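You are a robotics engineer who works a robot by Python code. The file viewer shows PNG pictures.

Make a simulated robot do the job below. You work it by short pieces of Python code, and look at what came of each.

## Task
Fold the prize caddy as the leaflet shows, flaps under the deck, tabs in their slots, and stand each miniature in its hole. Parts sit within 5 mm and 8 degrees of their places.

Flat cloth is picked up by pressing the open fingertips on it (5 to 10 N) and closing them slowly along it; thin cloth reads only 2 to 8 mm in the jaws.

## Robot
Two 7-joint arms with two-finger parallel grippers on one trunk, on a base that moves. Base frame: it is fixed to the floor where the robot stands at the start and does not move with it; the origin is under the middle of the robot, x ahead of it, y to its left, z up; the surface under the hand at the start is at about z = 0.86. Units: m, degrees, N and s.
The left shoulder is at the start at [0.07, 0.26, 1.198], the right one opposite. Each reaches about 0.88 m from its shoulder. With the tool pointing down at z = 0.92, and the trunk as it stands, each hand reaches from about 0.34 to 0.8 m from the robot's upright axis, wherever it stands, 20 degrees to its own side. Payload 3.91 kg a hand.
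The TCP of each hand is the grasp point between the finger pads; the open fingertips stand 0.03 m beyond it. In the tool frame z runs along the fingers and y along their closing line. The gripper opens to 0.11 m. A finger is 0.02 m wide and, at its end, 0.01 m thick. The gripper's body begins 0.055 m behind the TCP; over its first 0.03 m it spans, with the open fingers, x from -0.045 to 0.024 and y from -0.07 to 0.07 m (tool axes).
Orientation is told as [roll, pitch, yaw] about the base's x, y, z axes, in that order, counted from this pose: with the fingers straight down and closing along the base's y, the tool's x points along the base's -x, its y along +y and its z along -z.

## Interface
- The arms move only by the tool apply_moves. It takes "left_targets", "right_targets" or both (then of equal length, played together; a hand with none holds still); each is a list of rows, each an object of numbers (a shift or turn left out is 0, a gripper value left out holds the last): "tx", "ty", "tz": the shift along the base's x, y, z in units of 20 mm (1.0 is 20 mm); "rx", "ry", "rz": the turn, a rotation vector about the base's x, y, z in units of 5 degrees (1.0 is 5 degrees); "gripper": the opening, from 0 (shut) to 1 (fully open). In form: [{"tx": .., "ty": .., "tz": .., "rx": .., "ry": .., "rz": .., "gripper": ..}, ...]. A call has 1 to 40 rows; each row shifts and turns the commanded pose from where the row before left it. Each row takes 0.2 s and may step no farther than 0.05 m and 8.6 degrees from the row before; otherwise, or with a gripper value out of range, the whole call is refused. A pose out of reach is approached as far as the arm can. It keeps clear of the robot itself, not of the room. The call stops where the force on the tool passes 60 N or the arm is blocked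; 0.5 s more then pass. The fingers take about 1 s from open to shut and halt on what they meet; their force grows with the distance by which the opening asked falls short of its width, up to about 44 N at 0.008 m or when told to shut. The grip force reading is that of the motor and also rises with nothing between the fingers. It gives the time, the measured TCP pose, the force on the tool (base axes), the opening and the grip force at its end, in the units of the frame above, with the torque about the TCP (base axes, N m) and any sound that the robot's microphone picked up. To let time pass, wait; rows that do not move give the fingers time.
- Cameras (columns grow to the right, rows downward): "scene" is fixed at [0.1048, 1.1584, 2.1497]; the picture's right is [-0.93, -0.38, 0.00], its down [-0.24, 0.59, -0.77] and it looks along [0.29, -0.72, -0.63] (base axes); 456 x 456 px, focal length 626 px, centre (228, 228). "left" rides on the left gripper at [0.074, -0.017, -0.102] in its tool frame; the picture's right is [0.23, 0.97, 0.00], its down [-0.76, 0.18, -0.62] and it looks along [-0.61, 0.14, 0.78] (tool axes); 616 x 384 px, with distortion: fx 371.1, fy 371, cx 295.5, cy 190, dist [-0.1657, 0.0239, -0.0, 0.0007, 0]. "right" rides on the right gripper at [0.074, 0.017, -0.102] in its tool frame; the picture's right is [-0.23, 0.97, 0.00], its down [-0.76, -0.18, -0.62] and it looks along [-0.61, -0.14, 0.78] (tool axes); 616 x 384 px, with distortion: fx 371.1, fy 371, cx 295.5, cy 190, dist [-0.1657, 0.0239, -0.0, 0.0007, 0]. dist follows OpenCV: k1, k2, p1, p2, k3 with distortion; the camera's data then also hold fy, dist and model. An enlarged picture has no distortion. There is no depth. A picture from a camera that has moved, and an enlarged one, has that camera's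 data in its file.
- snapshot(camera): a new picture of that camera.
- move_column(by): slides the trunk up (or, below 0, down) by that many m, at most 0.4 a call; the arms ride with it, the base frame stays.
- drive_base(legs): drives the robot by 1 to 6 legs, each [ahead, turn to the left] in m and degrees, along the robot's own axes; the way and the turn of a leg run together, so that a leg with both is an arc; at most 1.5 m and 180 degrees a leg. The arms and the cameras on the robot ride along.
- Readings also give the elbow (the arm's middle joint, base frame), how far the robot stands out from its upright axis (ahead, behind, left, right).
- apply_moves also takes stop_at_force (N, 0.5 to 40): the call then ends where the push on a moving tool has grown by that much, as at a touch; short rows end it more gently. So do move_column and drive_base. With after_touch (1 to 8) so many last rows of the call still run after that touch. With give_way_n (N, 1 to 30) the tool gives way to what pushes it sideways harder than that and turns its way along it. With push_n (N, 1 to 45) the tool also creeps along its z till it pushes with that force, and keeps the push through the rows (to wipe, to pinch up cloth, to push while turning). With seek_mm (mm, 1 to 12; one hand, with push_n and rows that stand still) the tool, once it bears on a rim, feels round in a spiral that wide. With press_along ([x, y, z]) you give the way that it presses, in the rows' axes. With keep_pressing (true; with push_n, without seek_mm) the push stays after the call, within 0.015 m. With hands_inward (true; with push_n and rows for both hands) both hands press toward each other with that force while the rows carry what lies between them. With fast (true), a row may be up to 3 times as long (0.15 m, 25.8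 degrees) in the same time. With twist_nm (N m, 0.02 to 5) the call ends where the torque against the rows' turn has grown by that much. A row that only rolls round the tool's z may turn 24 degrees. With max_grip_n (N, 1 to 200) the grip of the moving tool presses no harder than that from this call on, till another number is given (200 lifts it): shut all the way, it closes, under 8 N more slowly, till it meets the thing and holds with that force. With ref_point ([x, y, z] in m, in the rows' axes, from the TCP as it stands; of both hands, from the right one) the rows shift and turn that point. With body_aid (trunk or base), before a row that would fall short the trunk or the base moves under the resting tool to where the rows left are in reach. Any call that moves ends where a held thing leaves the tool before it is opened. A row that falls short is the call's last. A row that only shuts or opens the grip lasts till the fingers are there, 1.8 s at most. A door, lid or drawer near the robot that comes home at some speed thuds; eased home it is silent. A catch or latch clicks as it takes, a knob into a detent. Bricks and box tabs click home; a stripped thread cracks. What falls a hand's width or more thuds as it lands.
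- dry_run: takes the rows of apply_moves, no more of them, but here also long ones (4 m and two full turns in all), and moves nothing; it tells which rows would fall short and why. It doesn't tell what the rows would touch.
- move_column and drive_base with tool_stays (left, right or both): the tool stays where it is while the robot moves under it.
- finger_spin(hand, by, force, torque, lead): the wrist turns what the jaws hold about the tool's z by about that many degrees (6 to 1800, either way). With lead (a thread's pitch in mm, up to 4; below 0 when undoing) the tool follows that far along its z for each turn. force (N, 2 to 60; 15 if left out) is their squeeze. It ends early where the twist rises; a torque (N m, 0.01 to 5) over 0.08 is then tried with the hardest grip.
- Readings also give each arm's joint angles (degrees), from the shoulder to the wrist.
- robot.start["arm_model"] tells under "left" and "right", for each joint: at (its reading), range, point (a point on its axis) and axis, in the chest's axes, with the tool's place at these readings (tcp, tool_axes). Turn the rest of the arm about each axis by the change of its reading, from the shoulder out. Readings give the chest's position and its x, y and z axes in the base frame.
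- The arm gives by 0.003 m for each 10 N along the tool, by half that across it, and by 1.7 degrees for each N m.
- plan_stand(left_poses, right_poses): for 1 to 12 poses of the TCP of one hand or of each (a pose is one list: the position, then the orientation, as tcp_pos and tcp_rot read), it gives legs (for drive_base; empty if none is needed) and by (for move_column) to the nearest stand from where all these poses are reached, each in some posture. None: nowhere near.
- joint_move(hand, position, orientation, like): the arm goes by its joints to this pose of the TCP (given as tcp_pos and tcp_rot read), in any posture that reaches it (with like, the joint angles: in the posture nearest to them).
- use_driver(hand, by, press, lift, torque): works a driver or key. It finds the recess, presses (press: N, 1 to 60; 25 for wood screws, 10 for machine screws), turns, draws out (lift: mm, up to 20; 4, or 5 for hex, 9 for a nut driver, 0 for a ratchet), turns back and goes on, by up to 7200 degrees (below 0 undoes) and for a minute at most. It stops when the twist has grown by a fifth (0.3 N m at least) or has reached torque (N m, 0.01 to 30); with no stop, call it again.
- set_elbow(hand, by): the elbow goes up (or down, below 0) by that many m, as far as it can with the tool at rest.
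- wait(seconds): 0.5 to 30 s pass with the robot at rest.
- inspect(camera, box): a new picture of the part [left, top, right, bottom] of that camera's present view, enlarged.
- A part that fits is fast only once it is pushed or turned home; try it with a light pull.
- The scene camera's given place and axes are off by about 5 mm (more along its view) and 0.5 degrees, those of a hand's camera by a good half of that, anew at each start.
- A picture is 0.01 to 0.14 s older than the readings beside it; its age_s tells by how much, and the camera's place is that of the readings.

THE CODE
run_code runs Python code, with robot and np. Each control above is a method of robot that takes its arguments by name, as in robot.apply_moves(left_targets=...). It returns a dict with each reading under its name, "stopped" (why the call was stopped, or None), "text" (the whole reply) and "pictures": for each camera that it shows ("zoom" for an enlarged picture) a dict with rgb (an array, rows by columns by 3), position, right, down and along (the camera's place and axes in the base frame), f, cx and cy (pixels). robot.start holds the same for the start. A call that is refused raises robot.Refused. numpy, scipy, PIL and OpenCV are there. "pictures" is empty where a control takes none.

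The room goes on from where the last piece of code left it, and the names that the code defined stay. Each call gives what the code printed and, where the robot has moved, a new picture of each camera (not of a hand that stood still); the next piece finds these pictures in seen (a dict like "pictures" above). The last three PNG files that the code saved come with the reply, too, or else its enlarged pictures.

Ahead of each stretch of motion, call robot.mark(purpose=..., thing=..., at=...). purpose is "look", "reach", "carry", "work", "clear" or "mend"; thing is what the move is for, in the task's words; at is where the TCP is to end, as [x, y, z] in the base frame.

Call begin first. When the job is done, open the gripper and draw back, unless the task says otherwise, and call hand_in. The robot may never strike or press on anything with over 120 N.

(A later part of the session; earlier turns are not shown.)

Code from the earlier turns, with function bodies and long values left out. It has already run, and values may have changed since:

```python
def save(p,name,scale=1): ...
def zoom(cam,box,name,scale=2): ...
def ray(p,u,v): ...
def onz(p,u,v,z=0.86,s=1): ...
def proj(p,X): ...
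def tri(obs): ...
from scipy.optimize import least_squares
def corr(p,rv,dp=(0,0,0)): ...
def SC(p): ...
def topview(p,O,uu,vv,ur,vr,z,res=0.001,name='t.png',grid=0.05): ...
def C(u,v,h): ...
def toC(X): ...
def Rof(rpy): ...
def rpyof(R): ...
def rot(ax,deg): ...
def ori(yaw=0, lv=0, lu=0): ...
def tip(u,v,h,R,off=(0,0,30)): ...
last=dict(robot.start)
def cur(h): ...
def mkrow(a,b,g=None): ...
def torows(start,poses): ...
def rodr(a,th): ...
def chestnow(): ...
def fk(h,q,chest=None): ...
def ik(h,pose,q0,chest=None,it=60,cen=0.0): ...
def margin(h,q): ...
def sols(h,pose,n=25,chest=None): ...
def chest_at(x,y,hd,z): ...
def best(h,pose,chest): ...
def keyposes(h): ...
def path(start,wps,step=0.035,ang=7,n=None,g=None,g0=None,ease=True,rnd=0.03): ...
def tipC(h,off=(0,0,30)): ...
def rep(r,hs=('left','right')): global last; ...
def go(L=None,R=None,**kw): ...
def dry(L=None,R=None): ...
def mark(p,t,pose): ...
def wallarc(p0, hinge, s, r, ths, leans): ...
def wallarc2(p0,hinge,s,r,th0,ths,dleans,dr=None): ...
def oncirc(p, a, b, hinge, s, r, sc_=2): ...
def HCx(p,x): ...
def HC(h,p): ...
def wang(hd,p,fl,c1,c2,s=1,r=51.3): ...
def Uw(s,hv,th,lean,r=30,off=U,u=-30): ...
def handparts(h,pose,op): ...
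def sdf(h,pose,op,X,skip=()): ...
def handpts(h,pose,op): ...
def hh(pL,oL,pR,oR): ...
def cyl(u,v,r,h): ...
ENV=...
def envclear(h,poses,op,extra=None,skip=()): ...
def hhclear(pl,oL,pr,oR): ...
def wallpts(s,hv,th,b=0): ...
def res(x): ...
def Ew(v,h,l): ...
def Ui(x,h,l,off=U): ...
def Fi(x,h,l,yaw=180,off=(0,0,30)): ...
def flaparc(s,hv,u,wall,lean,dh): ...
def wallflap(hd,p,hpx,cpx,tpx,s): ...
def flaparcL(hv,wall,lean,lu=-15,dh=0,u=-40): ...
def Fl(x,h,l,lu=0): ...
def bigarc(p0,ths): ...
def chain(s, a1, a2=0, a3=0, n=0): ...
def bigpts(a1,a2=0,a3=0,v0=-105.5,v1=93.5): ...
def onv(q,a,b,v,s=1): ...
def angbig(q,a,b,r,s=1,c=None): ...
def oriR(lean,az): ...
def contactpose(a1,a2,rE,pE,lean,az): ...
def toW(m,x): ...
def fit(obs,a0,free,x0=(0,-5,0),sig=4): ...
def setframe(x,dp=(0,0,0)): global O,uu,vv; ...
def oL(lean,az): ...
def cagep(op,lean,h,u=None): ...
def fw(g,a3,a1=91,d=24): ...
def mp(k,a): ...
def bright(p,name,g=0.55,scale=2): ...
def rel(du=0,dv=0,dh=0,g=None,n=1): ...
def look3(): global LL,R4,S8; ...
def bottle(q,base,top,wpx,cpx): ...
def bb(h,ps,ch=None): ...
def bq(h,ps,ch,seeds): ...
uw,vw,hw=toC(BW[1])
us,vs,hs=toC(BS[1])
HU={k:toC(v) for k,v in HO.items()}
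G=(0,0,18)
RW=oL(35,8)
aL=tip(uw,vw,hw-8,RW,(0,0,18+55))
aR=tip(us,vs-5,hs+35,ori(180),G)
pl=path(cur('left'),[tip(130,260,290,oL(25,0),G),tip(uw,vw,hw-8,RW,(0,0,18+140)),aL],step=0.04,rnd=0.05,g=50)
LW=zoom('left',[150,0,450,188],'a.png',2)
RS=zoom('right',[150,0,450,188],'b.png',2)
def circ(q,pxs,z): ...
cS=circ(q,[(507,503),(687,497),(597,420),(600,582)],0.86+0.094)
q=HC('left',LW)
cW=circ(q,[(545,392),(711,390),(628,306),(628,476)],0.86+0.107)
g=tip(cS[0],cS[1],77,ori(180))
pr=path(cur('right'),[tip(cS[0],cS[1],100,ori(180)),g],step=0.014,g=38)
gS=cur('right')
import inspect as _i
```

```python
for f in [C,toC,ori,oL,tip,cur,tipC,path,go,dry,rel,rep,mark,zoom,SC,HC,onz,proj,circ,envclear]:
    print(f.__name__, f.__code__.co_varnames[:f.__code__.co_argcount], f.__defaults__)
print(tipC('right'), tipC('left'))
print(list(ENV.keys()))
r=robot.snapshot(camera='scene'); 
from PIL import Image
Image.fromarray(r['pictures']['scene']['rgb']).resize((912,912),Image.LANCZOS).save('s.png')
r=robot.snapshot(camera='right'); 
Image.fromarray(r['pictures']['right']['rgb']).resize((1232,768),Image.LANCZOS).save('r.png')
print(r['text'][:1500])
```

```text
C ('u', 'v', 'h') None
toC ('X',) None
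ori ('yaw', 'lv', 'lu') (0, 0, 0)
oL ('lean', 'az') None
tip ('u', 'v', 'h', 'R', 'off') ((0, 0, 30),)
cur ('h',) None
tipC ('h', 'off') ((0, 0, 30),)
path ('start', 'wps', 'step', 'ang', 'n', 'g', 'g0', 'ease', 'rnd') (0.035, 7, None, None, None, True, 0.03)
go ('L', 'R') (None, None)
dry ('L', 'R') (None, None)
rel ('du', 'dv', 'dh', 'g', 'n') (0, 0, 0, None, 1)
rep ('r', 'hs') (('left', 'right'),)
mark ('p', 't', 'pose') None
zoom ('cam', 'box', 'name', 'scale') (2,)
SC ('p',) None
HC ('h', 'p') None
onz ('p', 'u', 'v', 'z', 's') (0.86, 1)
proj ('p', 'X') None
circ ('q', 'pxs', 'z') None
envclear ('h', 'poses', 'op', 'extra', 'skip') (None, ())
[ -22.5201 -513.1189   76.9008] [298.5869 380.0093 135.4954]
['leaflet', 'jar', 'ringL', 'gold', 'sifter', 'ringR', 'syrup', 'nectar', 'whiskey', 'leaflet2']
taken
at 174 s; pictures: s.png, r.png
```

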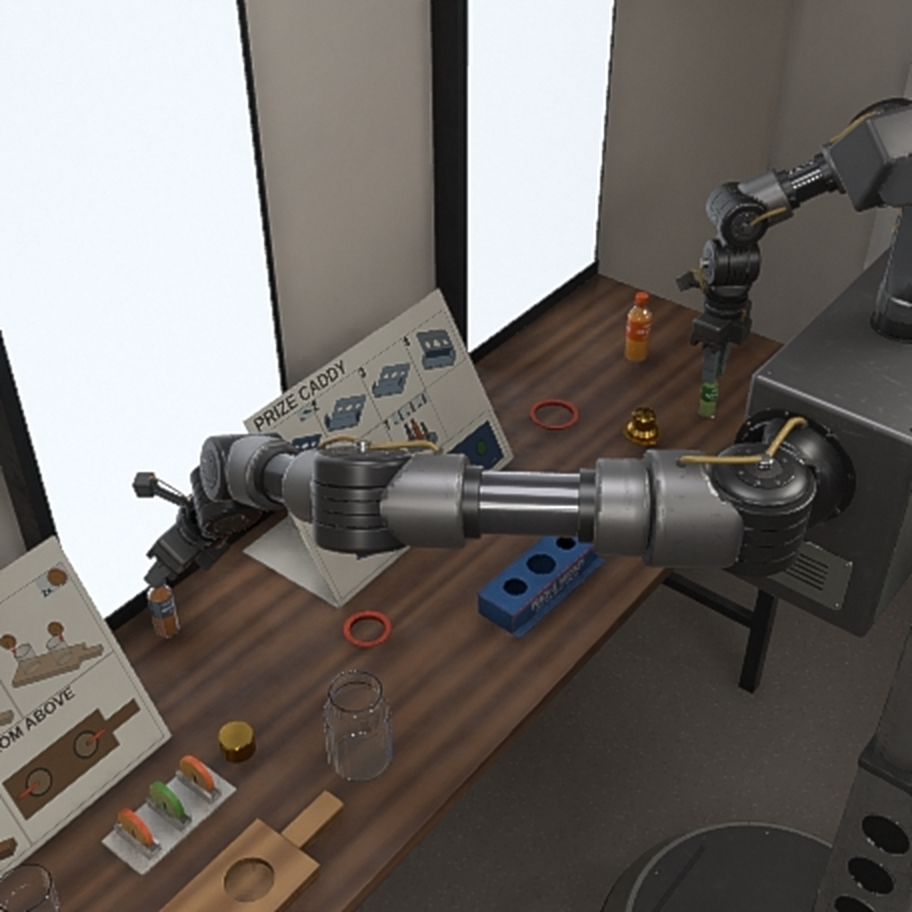

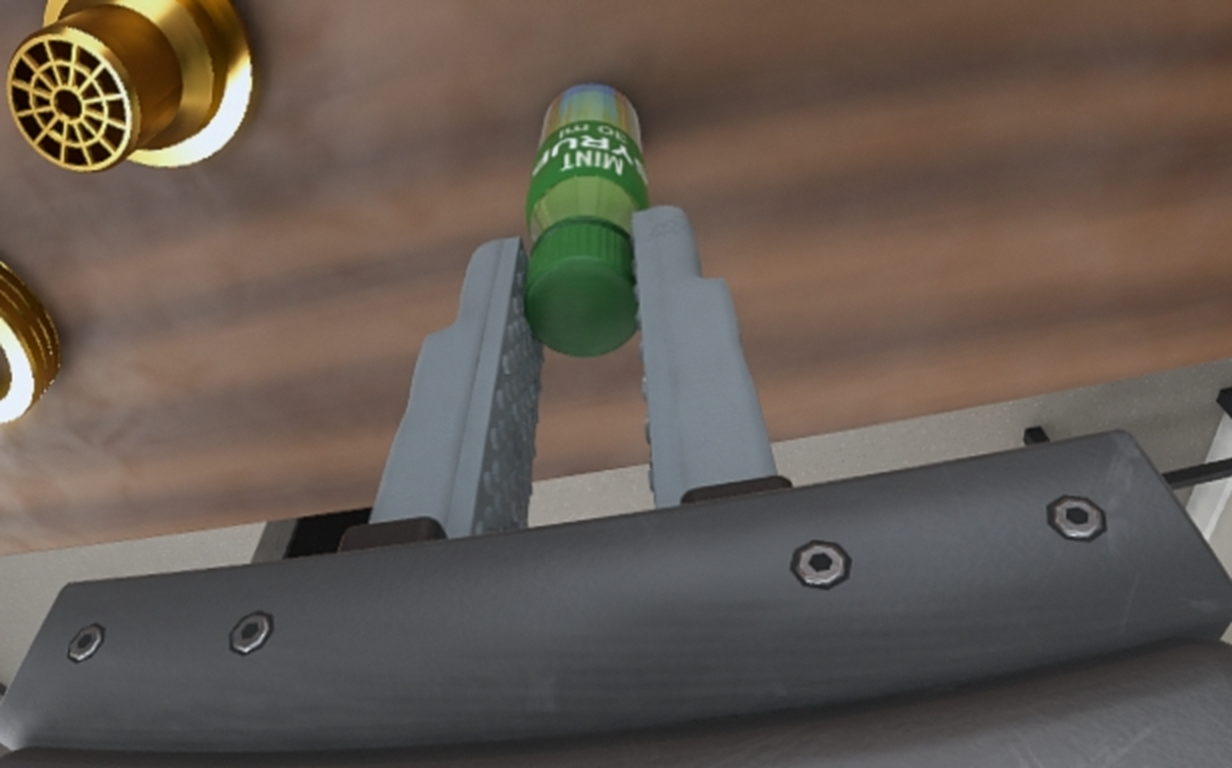

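```python
R0=ori(180)
wps=[tip(-23,-508,120,R0),tip(-28,-420,140,R0),tip(-37,-125,135,R0)]
rows=path(cur('right'),wps)
print(len(rows), rows[0], rows[-1])
print(dry(R=rows))
```

```text
15 (array([ 0.347 , -0.5499,  0.9767]), array([[ 0.9586, -0.2846,  0.0048],
       [-0.2846, -0.9586, -0.0028],
       [ 0.0054,  0.0014, -1.    ]]), None) (array([ 0.4421, -0.1746,  1.025 ]), array([[ 0.9597, -0.2811,  0.    ],
       [-0.2811, -0.9597, -0.    ],
       [ 0.    ,  0.    , -1.    ]]), None)
dry: every row is in reach
True
at 174 s; pictures: scene
```

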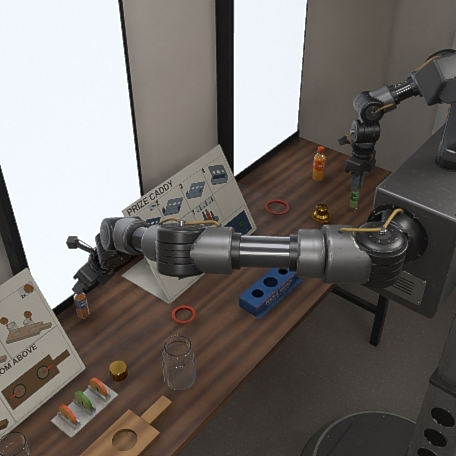

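```python
mark('carry','syrup miniature',tip(-37.5,-66.7,78.5,R0))
r=go(R=rows); rep(r,('right',))
print(tipC('right'))
q=zoom('right',[0,0,616,384],'r.png')
```

```text
STOPPED stopped in row 4 (right hand): the held thing left the tool; the commanded pose is now the measured one
left tip [297.3 379.7 137. ] rot [0.0, 34.9, 171.5] F [0.2 0.1 0.2] op 0.0497 gf 0.1 q [  91.   39. -121.   59.  -35.   -4.  -55.]
right tip [ -27.4 -459.1  131.3] rot [0.0, -0.3, 163.8] F [ 0.1 -0.2  0.2] op 0.0061 gf 0.0 q [ 103.   53. -121.  114.  -68.   -1.  -32.]
  > right joints allow a turn about the tool's z of: [200.0, -140.0]
  > stopped in row 4 (right hand): the held thing left the tool; the commanded pose is now the measured one
STOPPED stopped in row 4 (right hand): the held thing left the tool; the commanded pose is now the measured one
right tip [ -27.4 -459.1  131.3] rot [0.0, -0.3, 163.8] F [ 0.1 -0.2  0.2] op 0.0061 gf 0.0 q [ 103.   53. -121.  114.  -68.   -1.  -32.]
  > right joints allow a turn about the tool's z of: [200.0, -140.0]
  > stopped in row 4 (right hand): the held thing left the tool; the commanded pose is now the measured one
[ -27.4463 -459.0709  131.3004]
at 176 s; pictures: scene, right, r.png
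```

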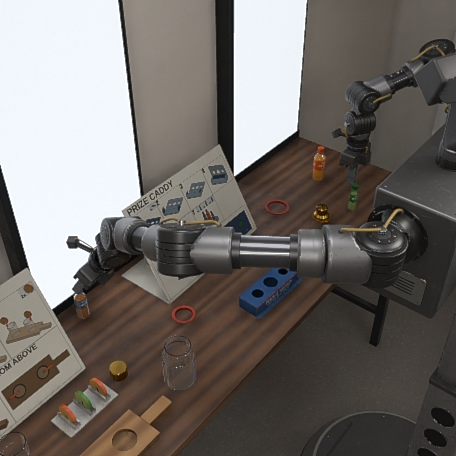

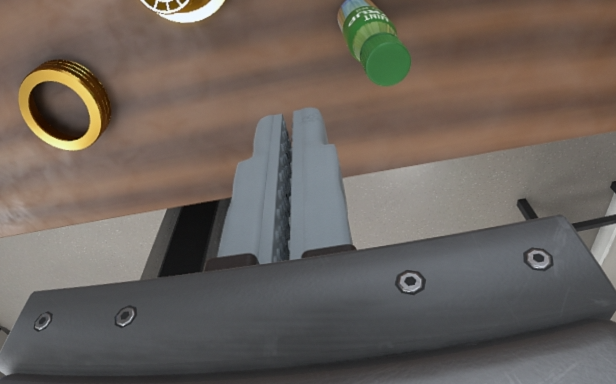

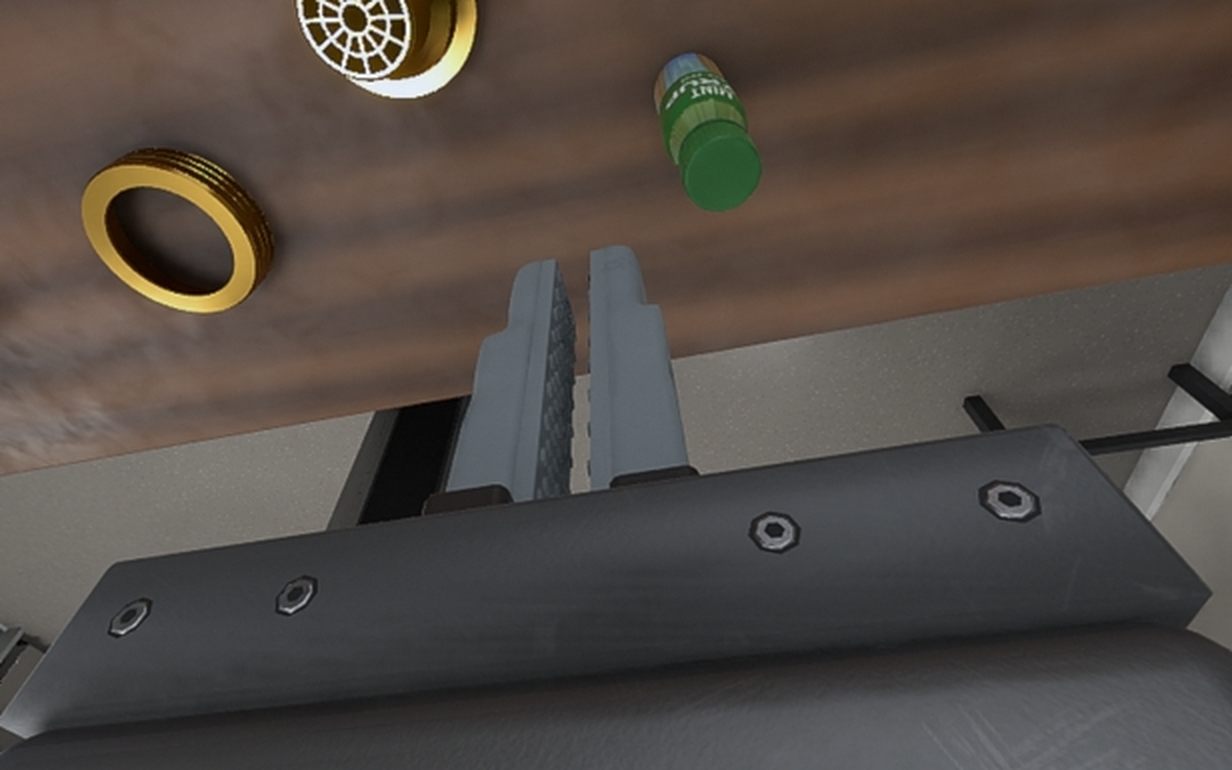

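```python
print(r['text'])
import dis
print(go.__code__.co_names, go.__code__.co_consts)
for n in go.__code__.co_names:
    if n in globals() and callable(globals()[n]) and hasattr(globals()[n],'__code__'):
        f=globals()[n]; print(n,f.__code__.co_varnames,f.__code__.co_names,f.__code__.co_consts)
q=zoom('right',[300,10,420,130],'r.png')
```

```text
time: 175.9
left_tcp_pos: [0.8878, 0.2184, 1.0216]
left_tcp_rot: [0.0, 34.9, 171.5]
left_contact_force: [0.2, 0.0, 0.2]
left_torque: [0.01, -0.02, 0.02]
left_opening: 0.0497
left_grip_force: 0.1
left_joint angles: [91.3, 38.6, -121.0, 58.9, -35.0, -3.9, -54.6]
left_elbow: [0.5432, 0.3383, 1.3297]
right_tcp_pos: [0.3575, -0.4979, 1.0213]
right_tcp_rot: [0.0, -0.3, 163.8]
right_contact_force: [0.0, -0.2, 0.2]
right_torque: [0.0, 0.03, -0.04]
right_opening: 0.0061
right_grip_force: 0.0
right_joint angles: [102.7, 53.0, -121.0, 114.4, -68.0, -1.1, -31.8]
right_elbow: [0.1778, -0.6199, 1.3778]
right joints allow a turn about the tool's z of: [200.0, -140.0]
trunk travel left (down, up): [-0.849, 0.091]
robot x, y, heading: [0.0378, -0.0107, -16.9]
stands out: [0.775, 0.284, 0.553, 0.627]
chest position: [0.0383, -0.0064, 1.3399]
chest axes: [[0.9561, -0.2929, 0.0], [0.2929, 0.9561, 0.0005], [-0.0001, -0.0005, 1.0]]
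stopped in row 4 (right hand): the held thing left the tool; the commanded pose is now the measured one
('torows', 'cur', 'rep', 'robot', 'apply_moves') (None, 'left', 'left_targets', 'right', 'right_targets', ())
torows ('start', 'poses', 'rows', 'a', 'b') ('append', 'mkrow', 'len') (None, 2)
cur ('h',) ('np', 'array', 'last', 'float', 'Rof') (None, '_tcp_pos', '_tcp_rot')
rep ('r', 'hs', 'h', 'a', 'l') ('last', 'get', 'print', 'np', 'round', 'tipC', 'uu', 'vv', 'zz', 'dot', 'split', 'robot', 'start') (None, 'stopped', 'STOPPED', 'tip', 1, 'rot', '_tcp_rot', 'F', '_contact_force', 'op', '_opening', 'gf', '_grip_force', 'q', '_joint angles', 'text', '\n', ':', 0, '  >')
at 176 s; pictures: r.png
```

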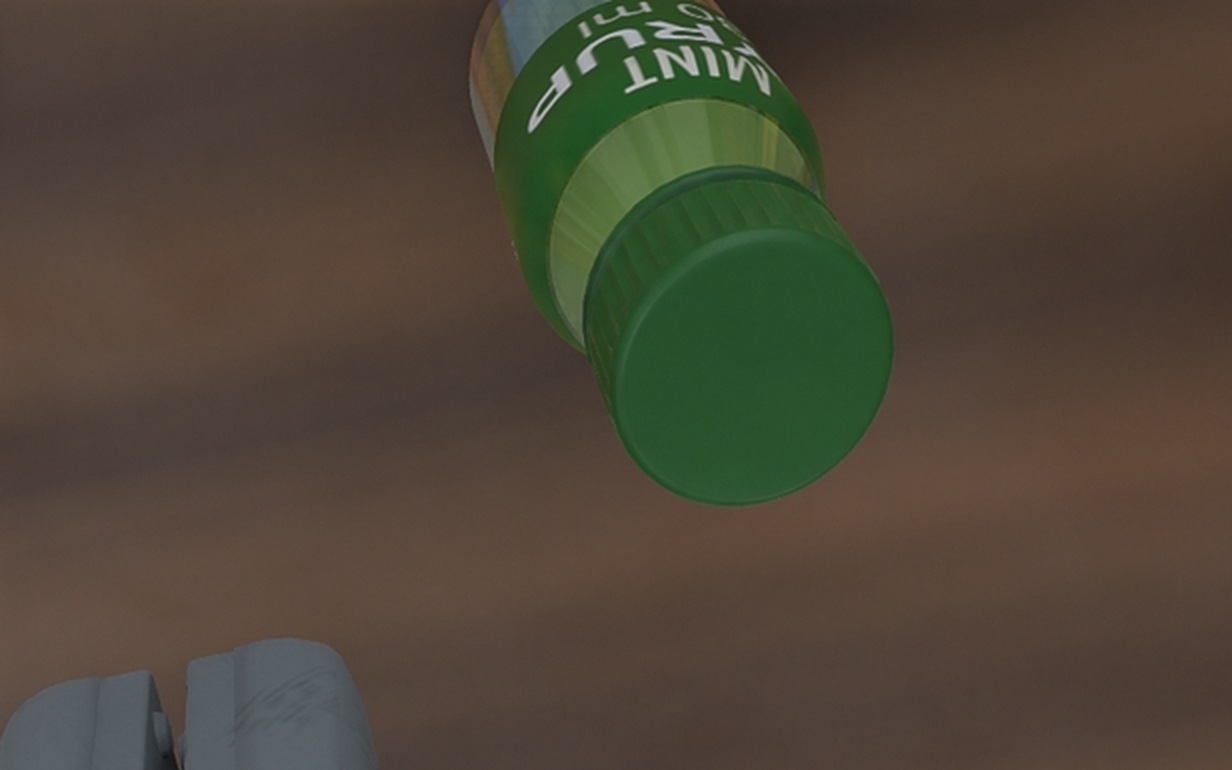

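```python
Q=HC('right',q)
px=[(617,400),(640,315),(700,250),(780,228),(850,255),(892,335),(875,420),(815,485),(735,505),(660,480)]
for h in (80,85,90,95,100):
    print(h,circ(Q,px,0.86+h/1000))
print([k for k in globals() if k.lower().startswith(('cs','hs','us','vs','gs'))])
for k in ('cS','hs','us','vs','gS'):
    if k in globals(): print(k,globals()[k])
print(torows((gS[0],gS[1]),rows[:4]))
q2=zoom('right',[290,0,410,75],'r2.png')
```

```text
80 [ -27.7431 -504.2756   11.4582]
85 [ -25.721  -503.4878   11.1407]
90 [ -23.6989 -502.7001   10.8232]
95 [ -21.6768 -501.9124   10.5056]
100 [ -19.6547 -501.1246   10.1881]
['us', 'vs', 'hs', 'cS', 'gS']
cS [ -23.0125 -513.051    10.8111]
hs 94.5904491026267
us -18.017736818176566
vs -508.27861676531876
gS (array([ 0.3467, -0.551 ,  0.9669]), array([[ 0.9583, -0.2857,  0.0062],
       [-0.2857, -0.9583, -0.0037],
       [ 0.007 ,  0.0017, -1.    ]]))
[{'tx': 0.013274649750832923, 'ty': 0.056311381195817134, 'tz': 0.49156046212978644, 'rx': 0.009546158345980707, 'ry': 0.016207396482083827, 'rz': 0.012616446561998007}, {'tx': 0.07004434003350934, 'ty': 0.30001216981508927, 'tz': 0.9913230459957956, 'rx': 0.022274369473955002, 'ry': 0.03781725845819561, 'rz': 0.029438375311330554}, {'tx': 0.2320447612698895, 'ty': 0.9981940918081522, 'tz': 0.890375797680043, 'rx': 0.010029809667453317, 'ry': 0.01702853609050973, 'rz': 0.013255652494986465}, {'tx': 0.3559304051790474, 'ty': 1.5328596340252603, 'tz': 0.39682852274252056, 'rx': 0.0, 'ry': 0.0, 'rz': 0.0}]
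at 176 s; pictures: r2.png
```

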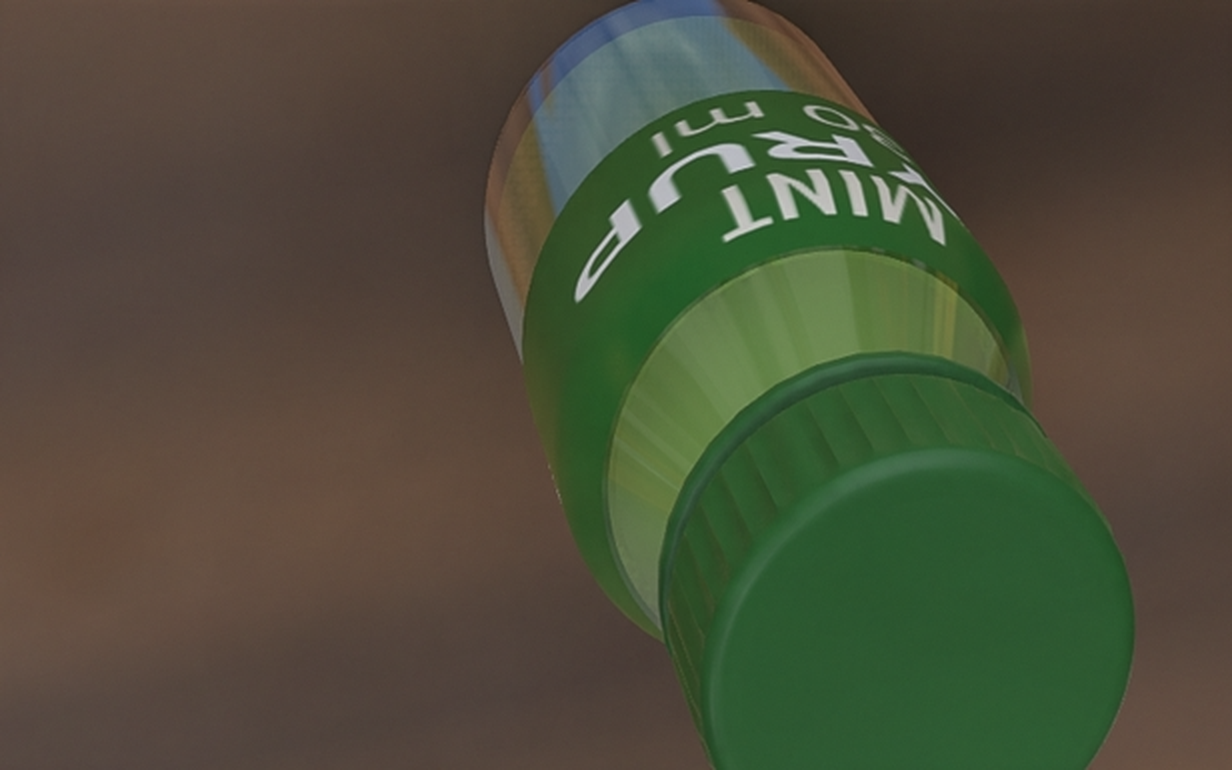

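```python
q3=zoom('right',[290,0,450,110],'r2.png')
Q2=HC('right',q2)
sets={'captop':[(705,690),(730,570),(800,490),(880,455),(960,448),(1040,470),(1110,535),(1134,630)],
'capbot':[(662,600),(678,500),(740,413),(820,365),(900,352),(980,370),(1040,430)],
'labtop':[(608,490),(630,400),(700,305),(790,255),(860,247),(950,275),(1005,350)],
'labbot':[(523,330),(545,245),(610,160),(700,105),(780,90),(850,105)],
'base':[(486,220),(508,120),(570,40),(640,0)]}
for k,px in sets.items():
    print(k)
    for h in {'captop':(90,95,100),'capbot':(75,80,85),'labtop':(55,60,65,70),'labbot':(20,25,30),'base':(0,3)}[k]:
        print('  ',h,circ(Q2,px,0.86+h/1000))
```

```text
captop
   90 [ -23.2712 -502.3197   10.9154]
   95 [ -21.2616 -501.5431   10.5951]
   100 [ -19.252  -500.7666   10.2749]
capbot
   75 [ -23.0414 -502.3568   11.0074]
   80 [ -21.2006 -501.642    10.7105]
   85 [ -19.3598 -500.9273   10.4137]
labtop
   55 [ -24.183  -502.9913   12.2621]
   60 [ -22.4936 -502.3306   11.9636]
   65 [ -20.8043 -501.67     11.6652]
   70 [ -19.1149 -501.0094   11.3667]
labbot
   20 [ -26.4256 -503.7874   15.3929]
   25 [ -24.9356 -503.2065   15.0728]
   30 [ -23.4455 -502.6255   14.7527]
base
   0 [ -21.9296 -502.1413   13.6928]
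   3 [ -21.156  -501.8384   13.535 ]
at 176 s; pictures: r2.png
```

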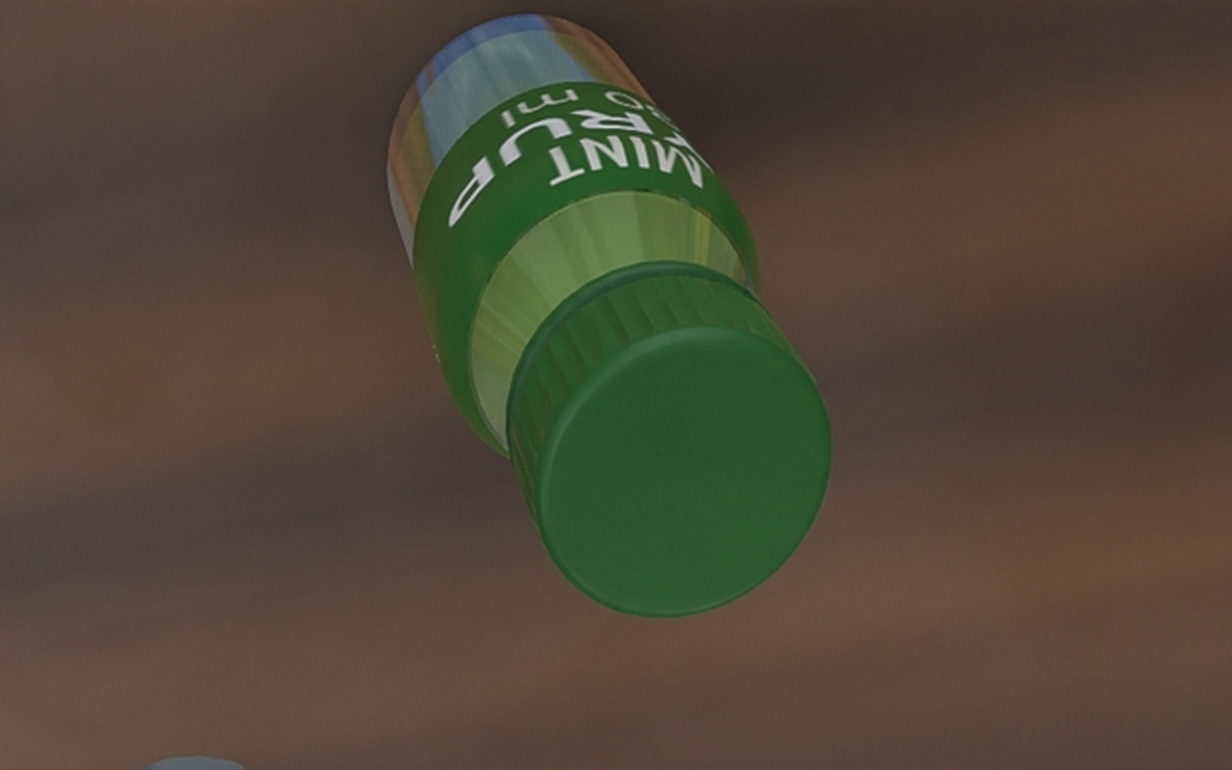

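```python
g1=tip(-21.7,-501.9,73.5,R0)
mark('mend','syrup miniature',g1)
rows=path(cur('right'),[tip(-21.7,-501.9,122,R0),g1],step=0.014,g=46,rnd=0.015)
print([(np.round(toC(p[0]),1),p[2]) for p in rows])
```

```text
[(array([ -26.8, -462.9,  160.5]), 46), (array([ -25.6, -471.9,  158.5]), 46), (array([ -23.9, -484.7,  155.7]), 46), (array([ -22.6, -495.4,  151.2]), 46), (array([ -21.8, -501. ,  142.5]), 46), (array([ -21.7, -501.9,  130. ]), 46), (array([ -21.7, -501.9,  116.7]), 46), (array([ -21.7, -501.9,  107.5]), 46), (array([ -21.7, -501.9,  103.5]), 46)]
at 176 s; pictures: none, as the robot has not moved
```

```python
r=go(R=rows)
q=zoom('right',[200,20,400,200],'r.png')
```

```text
left tip [297.6 380.3 136.5] rot [0.0, 34.9, 171.5] F [-0.9 -0.4 -0.3] op 0.0497 gf 0.1 q [  91.   39. -121.   59.  -35.   -4.  -55.]
right tip [ -20.3 -500.8   74.1] rot [-0.1, -0.4, 163.8] F [ 0.2 -0.1  0.1] op 0.0462 gf 0.0 q [  95.   56. -122.  105.  -62.   -4.  -44.]
  > right joints allow a turn about the tool's z of: [220.0, -130.0]
at 179 s; pictures: scene, right, r.png
```

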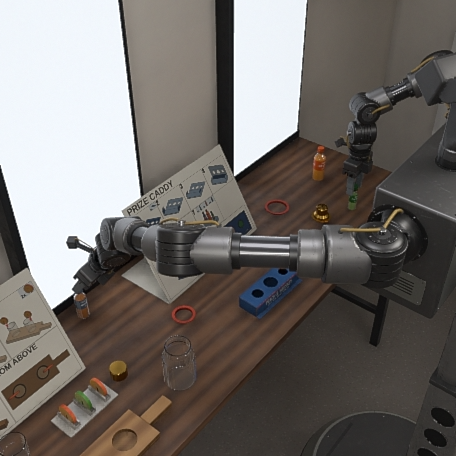

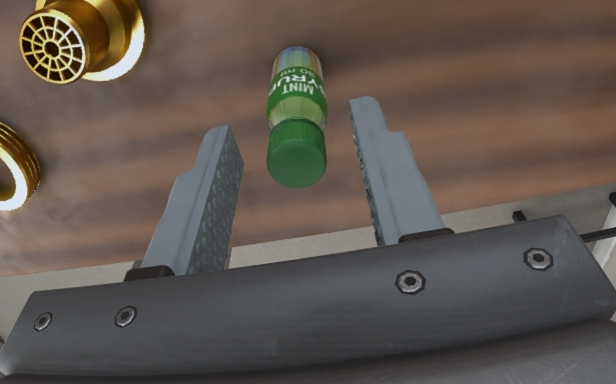

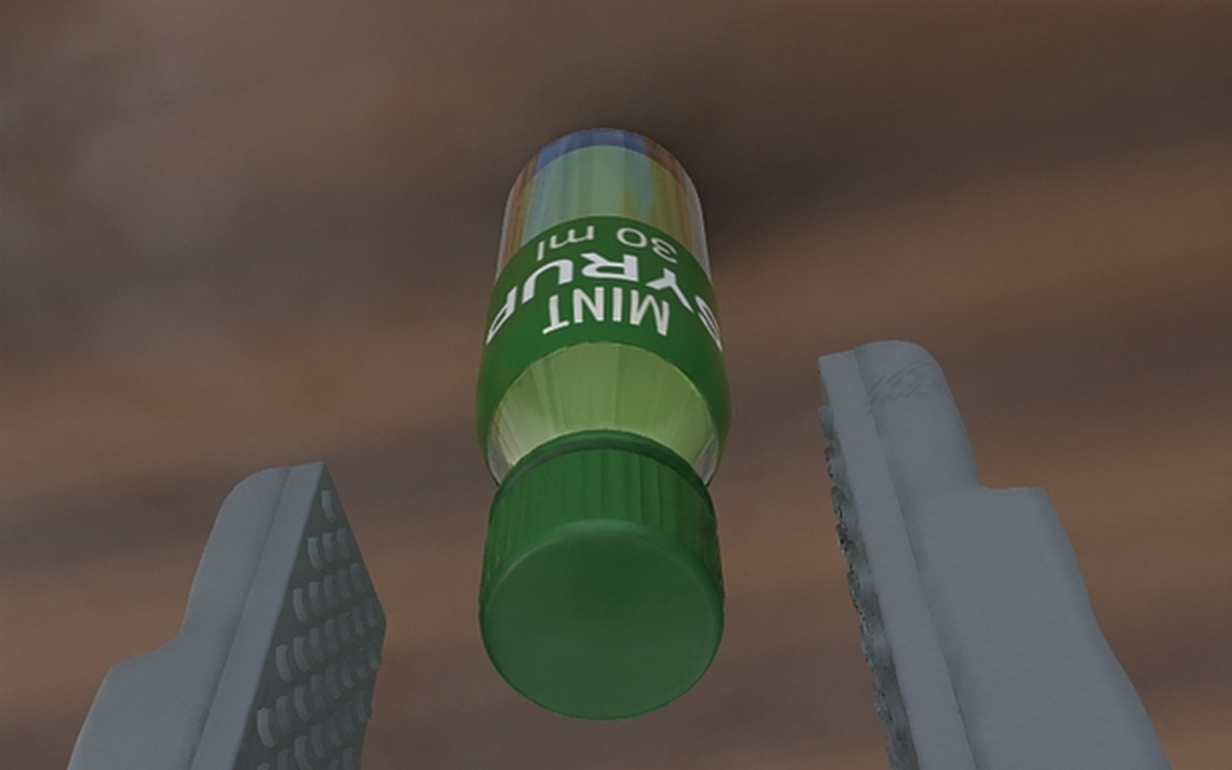

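```python
Q=HC('right',q)
px=[(481,620),(505,563),(560,528),(620,523),(685,550),(722,615),(700,678),(650,712),(590,719),(520,692)]
for h in (92,94,96): print(h,circ(Q,px,0.86+h/1000))
print('base',circ(Q,[(504,215),(522,170),(560,138),(605,127),(655,142),(690,180),(704,215)],0.86+0.001))
for a,b in [(323,462),(386,622),(819,358)]:
    print(toC(onz(Q,a,b,0.86+0.0741,2)))
```

```text
92 [ -23.4333 -500.6029   10.6874]
94 [ -22.0721 -500.9214   10.494 ]
96 [ -20.7109 -501.24     10.3006]
base [ -21.9942 -500.8327   13.5527]
[ -11.1131 -475.9739   74.1   ]
[ -30.2145 -476.0776   74.1   ]
[ -11.0607 -523.655    74.1   ]
at 179 s; pictures: none, as the robot has not moved
```

```python
r=robot.apply_moves(right_targets=rel(-1.3,-1.0,0)+rel(g=0)+rel(n=1),max_grip_n=35); rep(r,('right',))
gS=cur('right'); hS=tipC('right')[2]
qa=zoom('right',[200,20,400,200],'ra.png')
if 0.016<r['right_opening']<0.024:
    mark('carry','syrup miniature',tip(-37.5,-66.7,hS+1.6,R0))
    r=robot.apply_moves(right_targets=rel(0,0,3)+rel(0,0,6)+rel(0,0,8)+rel(0,0,6)); rep(r,('right',))
    qb=zoom('right',[200,20,400,200],'rb.png')
```

```text
right tip [ -22.1 -501.8   74. ] rot [-0.3, 0.0, 163.8] F [ 0.2 -0.9 -0.1] op 0.0198 gf 34.7 q [  95.   56. -122.  105.  -62.   -4.  -44.]
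  > left_mean force: [0.08, -0.15, 0.02]
  > right_mean force: [0.09, 0.03, 0.32]
  > right joints allow a turn about the tool's z of: [220.0, -130.0]
right tip [ -22.7 -500.2   98.7] rot [-0.3, 0.0, 163.8] F [-0.6 -0.1 -0.2] op 0.0198 gf 34.5 q [ 100.   57. -124.  108.  -64.   -2.  -42.]
  > right joints allow a turn about the tool's z of: [210.0, -130.0]
at 181 s; pictures: scene, right, ra.png, rb.png
```

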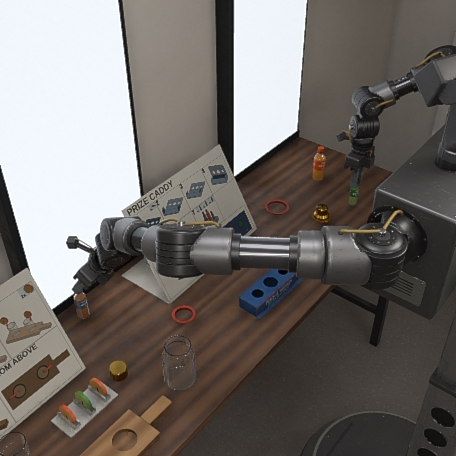

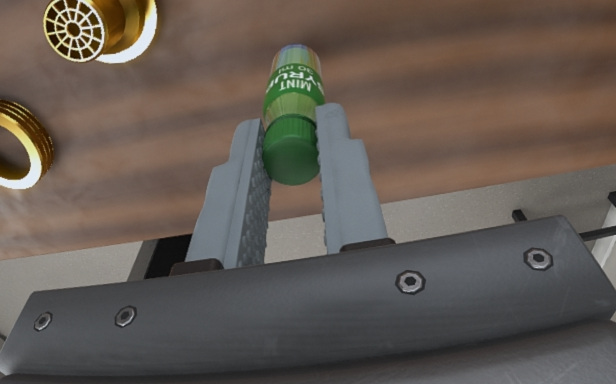

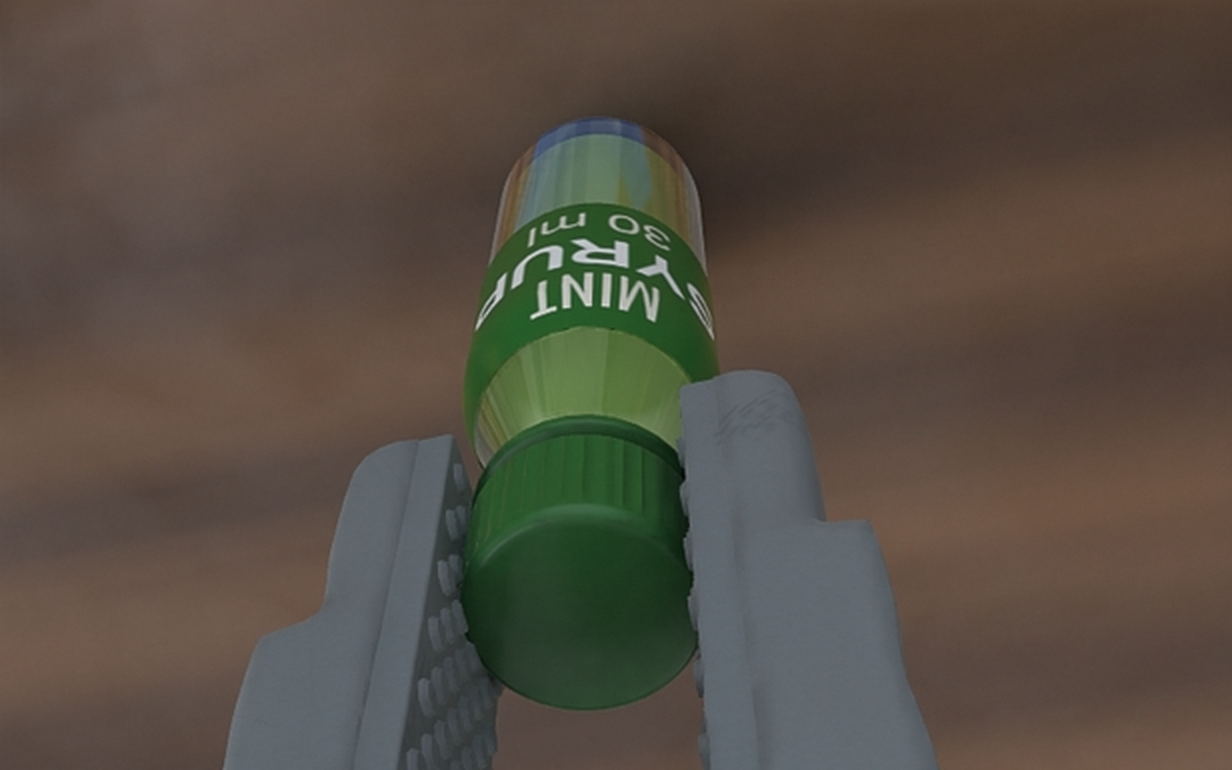

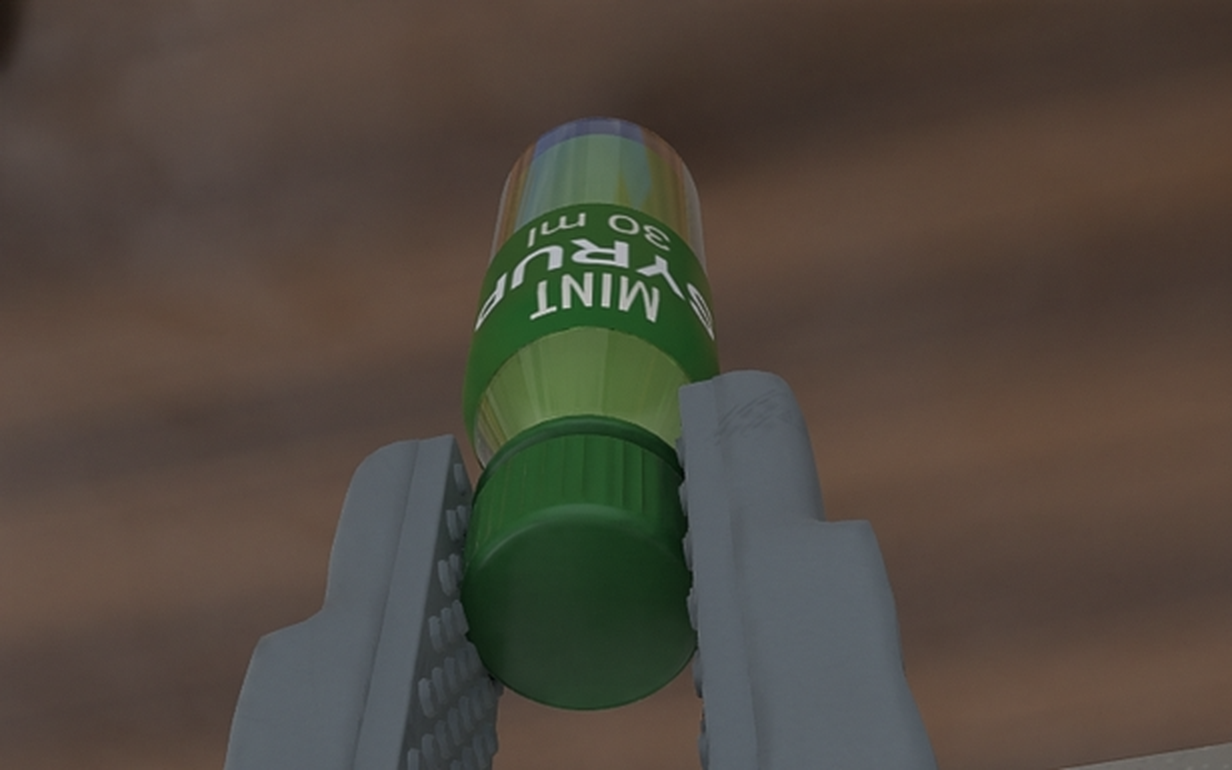

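```python
rows=path(cur('right'),[tip(-27,-430,hS+52,R0),tip(-37,-125,hS+54,R0)],step=0.028)
r=go(R=rows)
q=zoom('right',[60,0,400,212],'r.png')
```

```text
left tip [297.4 379.1 135. ] rot [0.0, 34.9, 171.5] F [-0.8 -0.3  0.4] op 0.0497 gf 0.0 q [  91.   39. -121.   59.  -35.   -4.  -55.]
right tip [ -35.4 -125.9  126.9] rot [0.2, -0.1, 163.9] F [-0.3  0.2  0. ] op 0.0198 gf 34.7 q [  95.    5. -110.  107.  -70.   -0.   10.]
  > right joints allow a turn about the tool's z of: [160.0, -190.0]
at 185 s; pictures: scene, right, r.png
```

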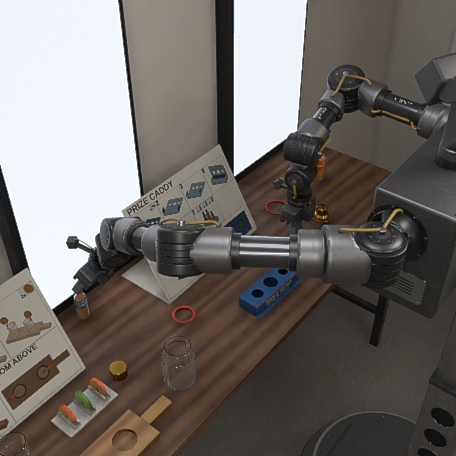

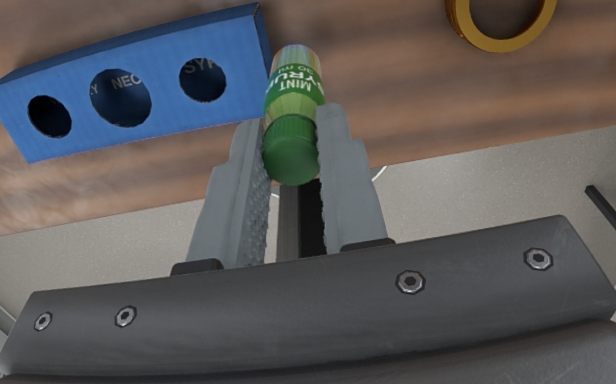

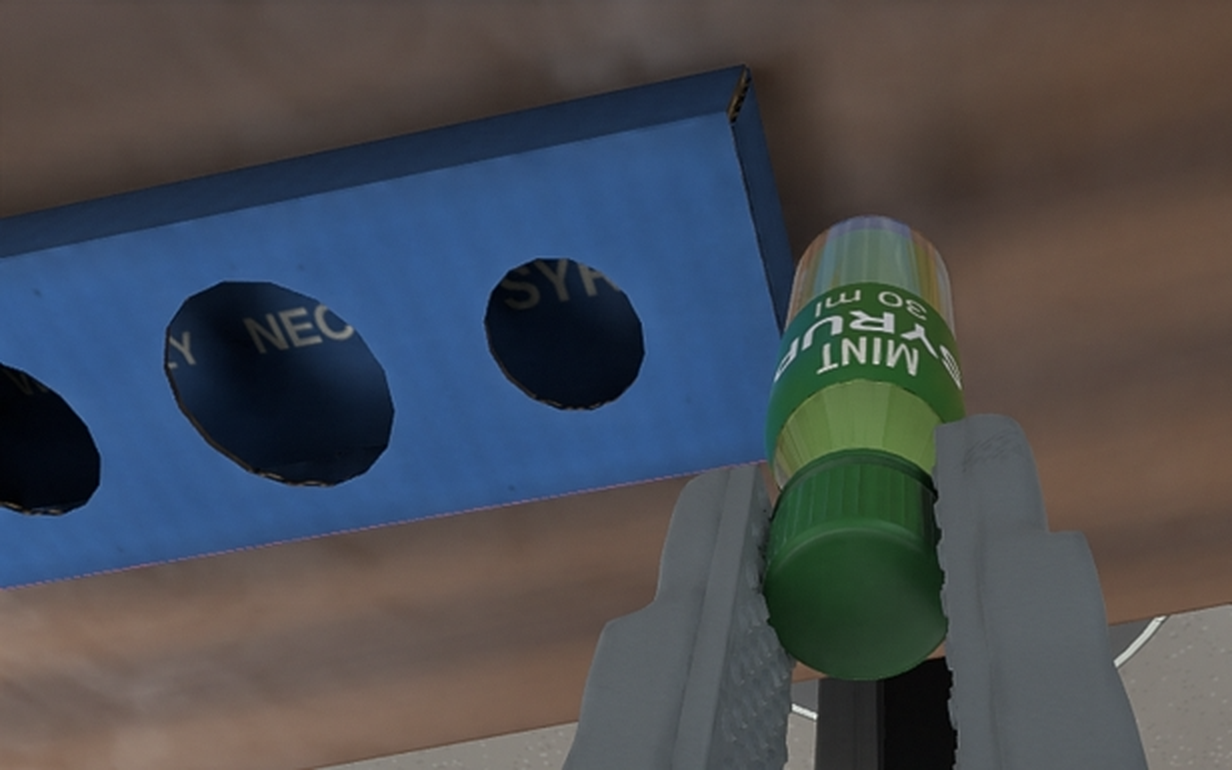

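```python
Q=HC('right',q)
hb=tipC('right')[2]-hS
hs_=circ(Q,[(484,322),(491,293),(511,269),(538,258),(571,257),(604,270),(629,294),(643,324),(645,358),(635,385),(612,402),(580,410),(546,402),(515,383),(494,354)],0.86+0.0403)
hn_=circ(Q,[(164,359),(168,323),(189,297),(223,281),(267,282),(314,298),(355,327),(383,368),(395,411),(388,447),(366,474),(329,486),(283,482),(236,462),(200,435),(175,398)],0.86+0.0403)
bb=circ(Q,[(797,268),(815,238),(845,219),(875,215),(905,224),(932,245),(948,275)],0.86+(hb+1)/1000)
cc=circ(Q,[(766,590),(785,548),(830,523),(875,520),(920,542),(945,590),(935,645),(895,673),(850,679),(800,660),(775,628)],0.86+(hb+94)/1000)
print(hb,hs_,hn_,bb,cc)
print('deck edge',[toC(onz(Q,a,b,0.9003,2)) for a,b in [(730,115),(757,240),(778,335)]])
print('wall foot',[toC(onz(Q,a,b,0.861,2)) for a,b in [(749,68),(772,165),(793,258)]])
qz=zoom('right',[225,0,305,110],'r2.png'); bright(qz,'r2.png',2.0)
```

```text
52.89981723001203 [-35.2564 -69.5585  14.7476] [-32.7117 -12.3769  21.0599] [ -36.1338 -127.329    13.3834] [ -35.5686 -125.942    10.1783]
deck edge [array([  -6.0603, -110.3474,   40.3   ]), array([ -26.5745, -108.9236,   40.3   ]), array([ -44.0475, -107.7992,   40.3   ])]
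wall foot [array([  -6.4422, -110.2431,    1.    ]), array([ -24.3431, -109.6758,    1.    ]), array([ -43.1544, -108.8619,    1.    ])]
at 185 s; pictures: r2.png
```

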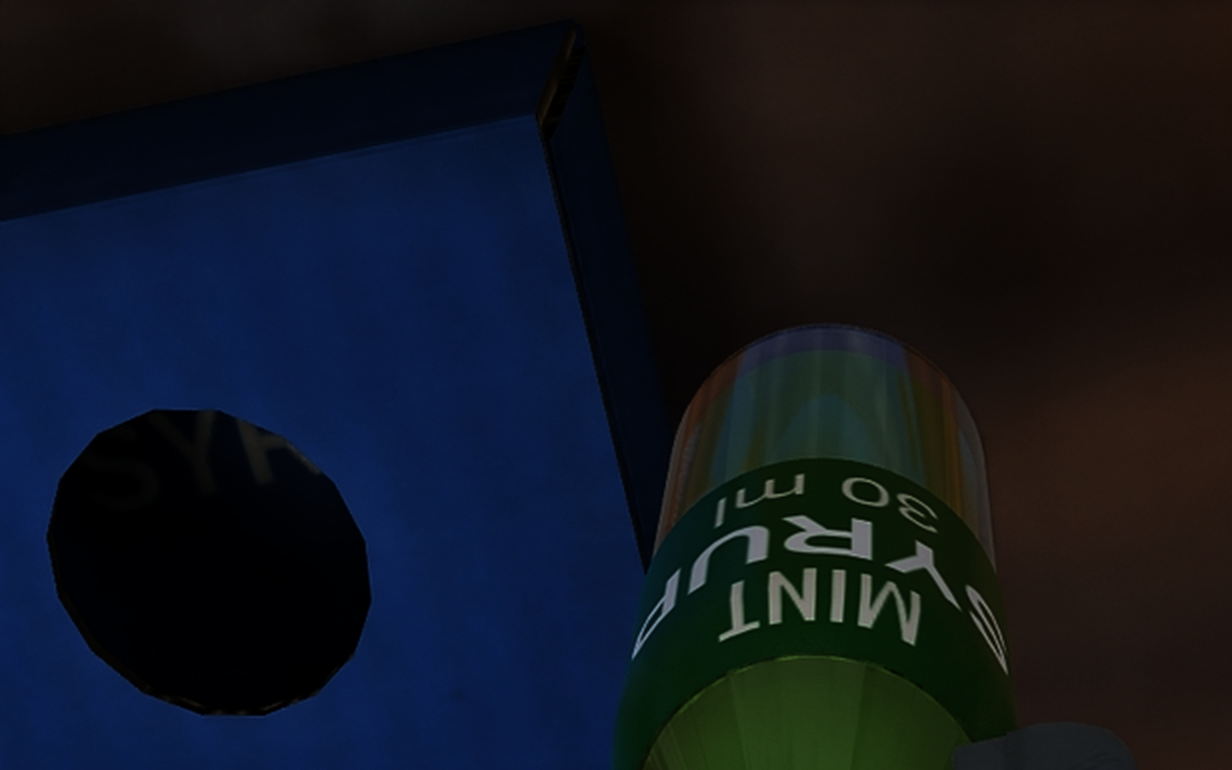

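```python
t=tipC('right'); d=hs_[:2]-bb[:2]
rows=path(cur('right'),[tip(t[0]+d[0]*.7,t[1]+d[1]*.7,hS+51,R0),tip(t[0]+d[0],t[1]+d[1],hS+44.5,R0)],step=0.014,rnd=0.01)
r=go(R=rows)
q=zoom('right',[245,25,345,95],'r.png'); bright(q,'r.png',0.7)
```

```text
left tip [297.3 379.4 135. ] rot [0.0, 34.9, 171.5] F [ 0.1 -0.4  0.5] op 0.0497 gf 0.1 q [  91.   39. -121.   59.  -35.   -4.  -55.]
right tip [-35.6 -69.8 119.2] rot [0.1, 0.2, 163.2] F [-0.  -0.6 -0.1] op 0.0198 gf 34.3 q [  94.   -4. -110.   99.  -70.    1.   12.]
  > right joints allow a turn about the tool's z of: [160.0, -200.0]
at 187 s; pictures: scene, right, r.png
```

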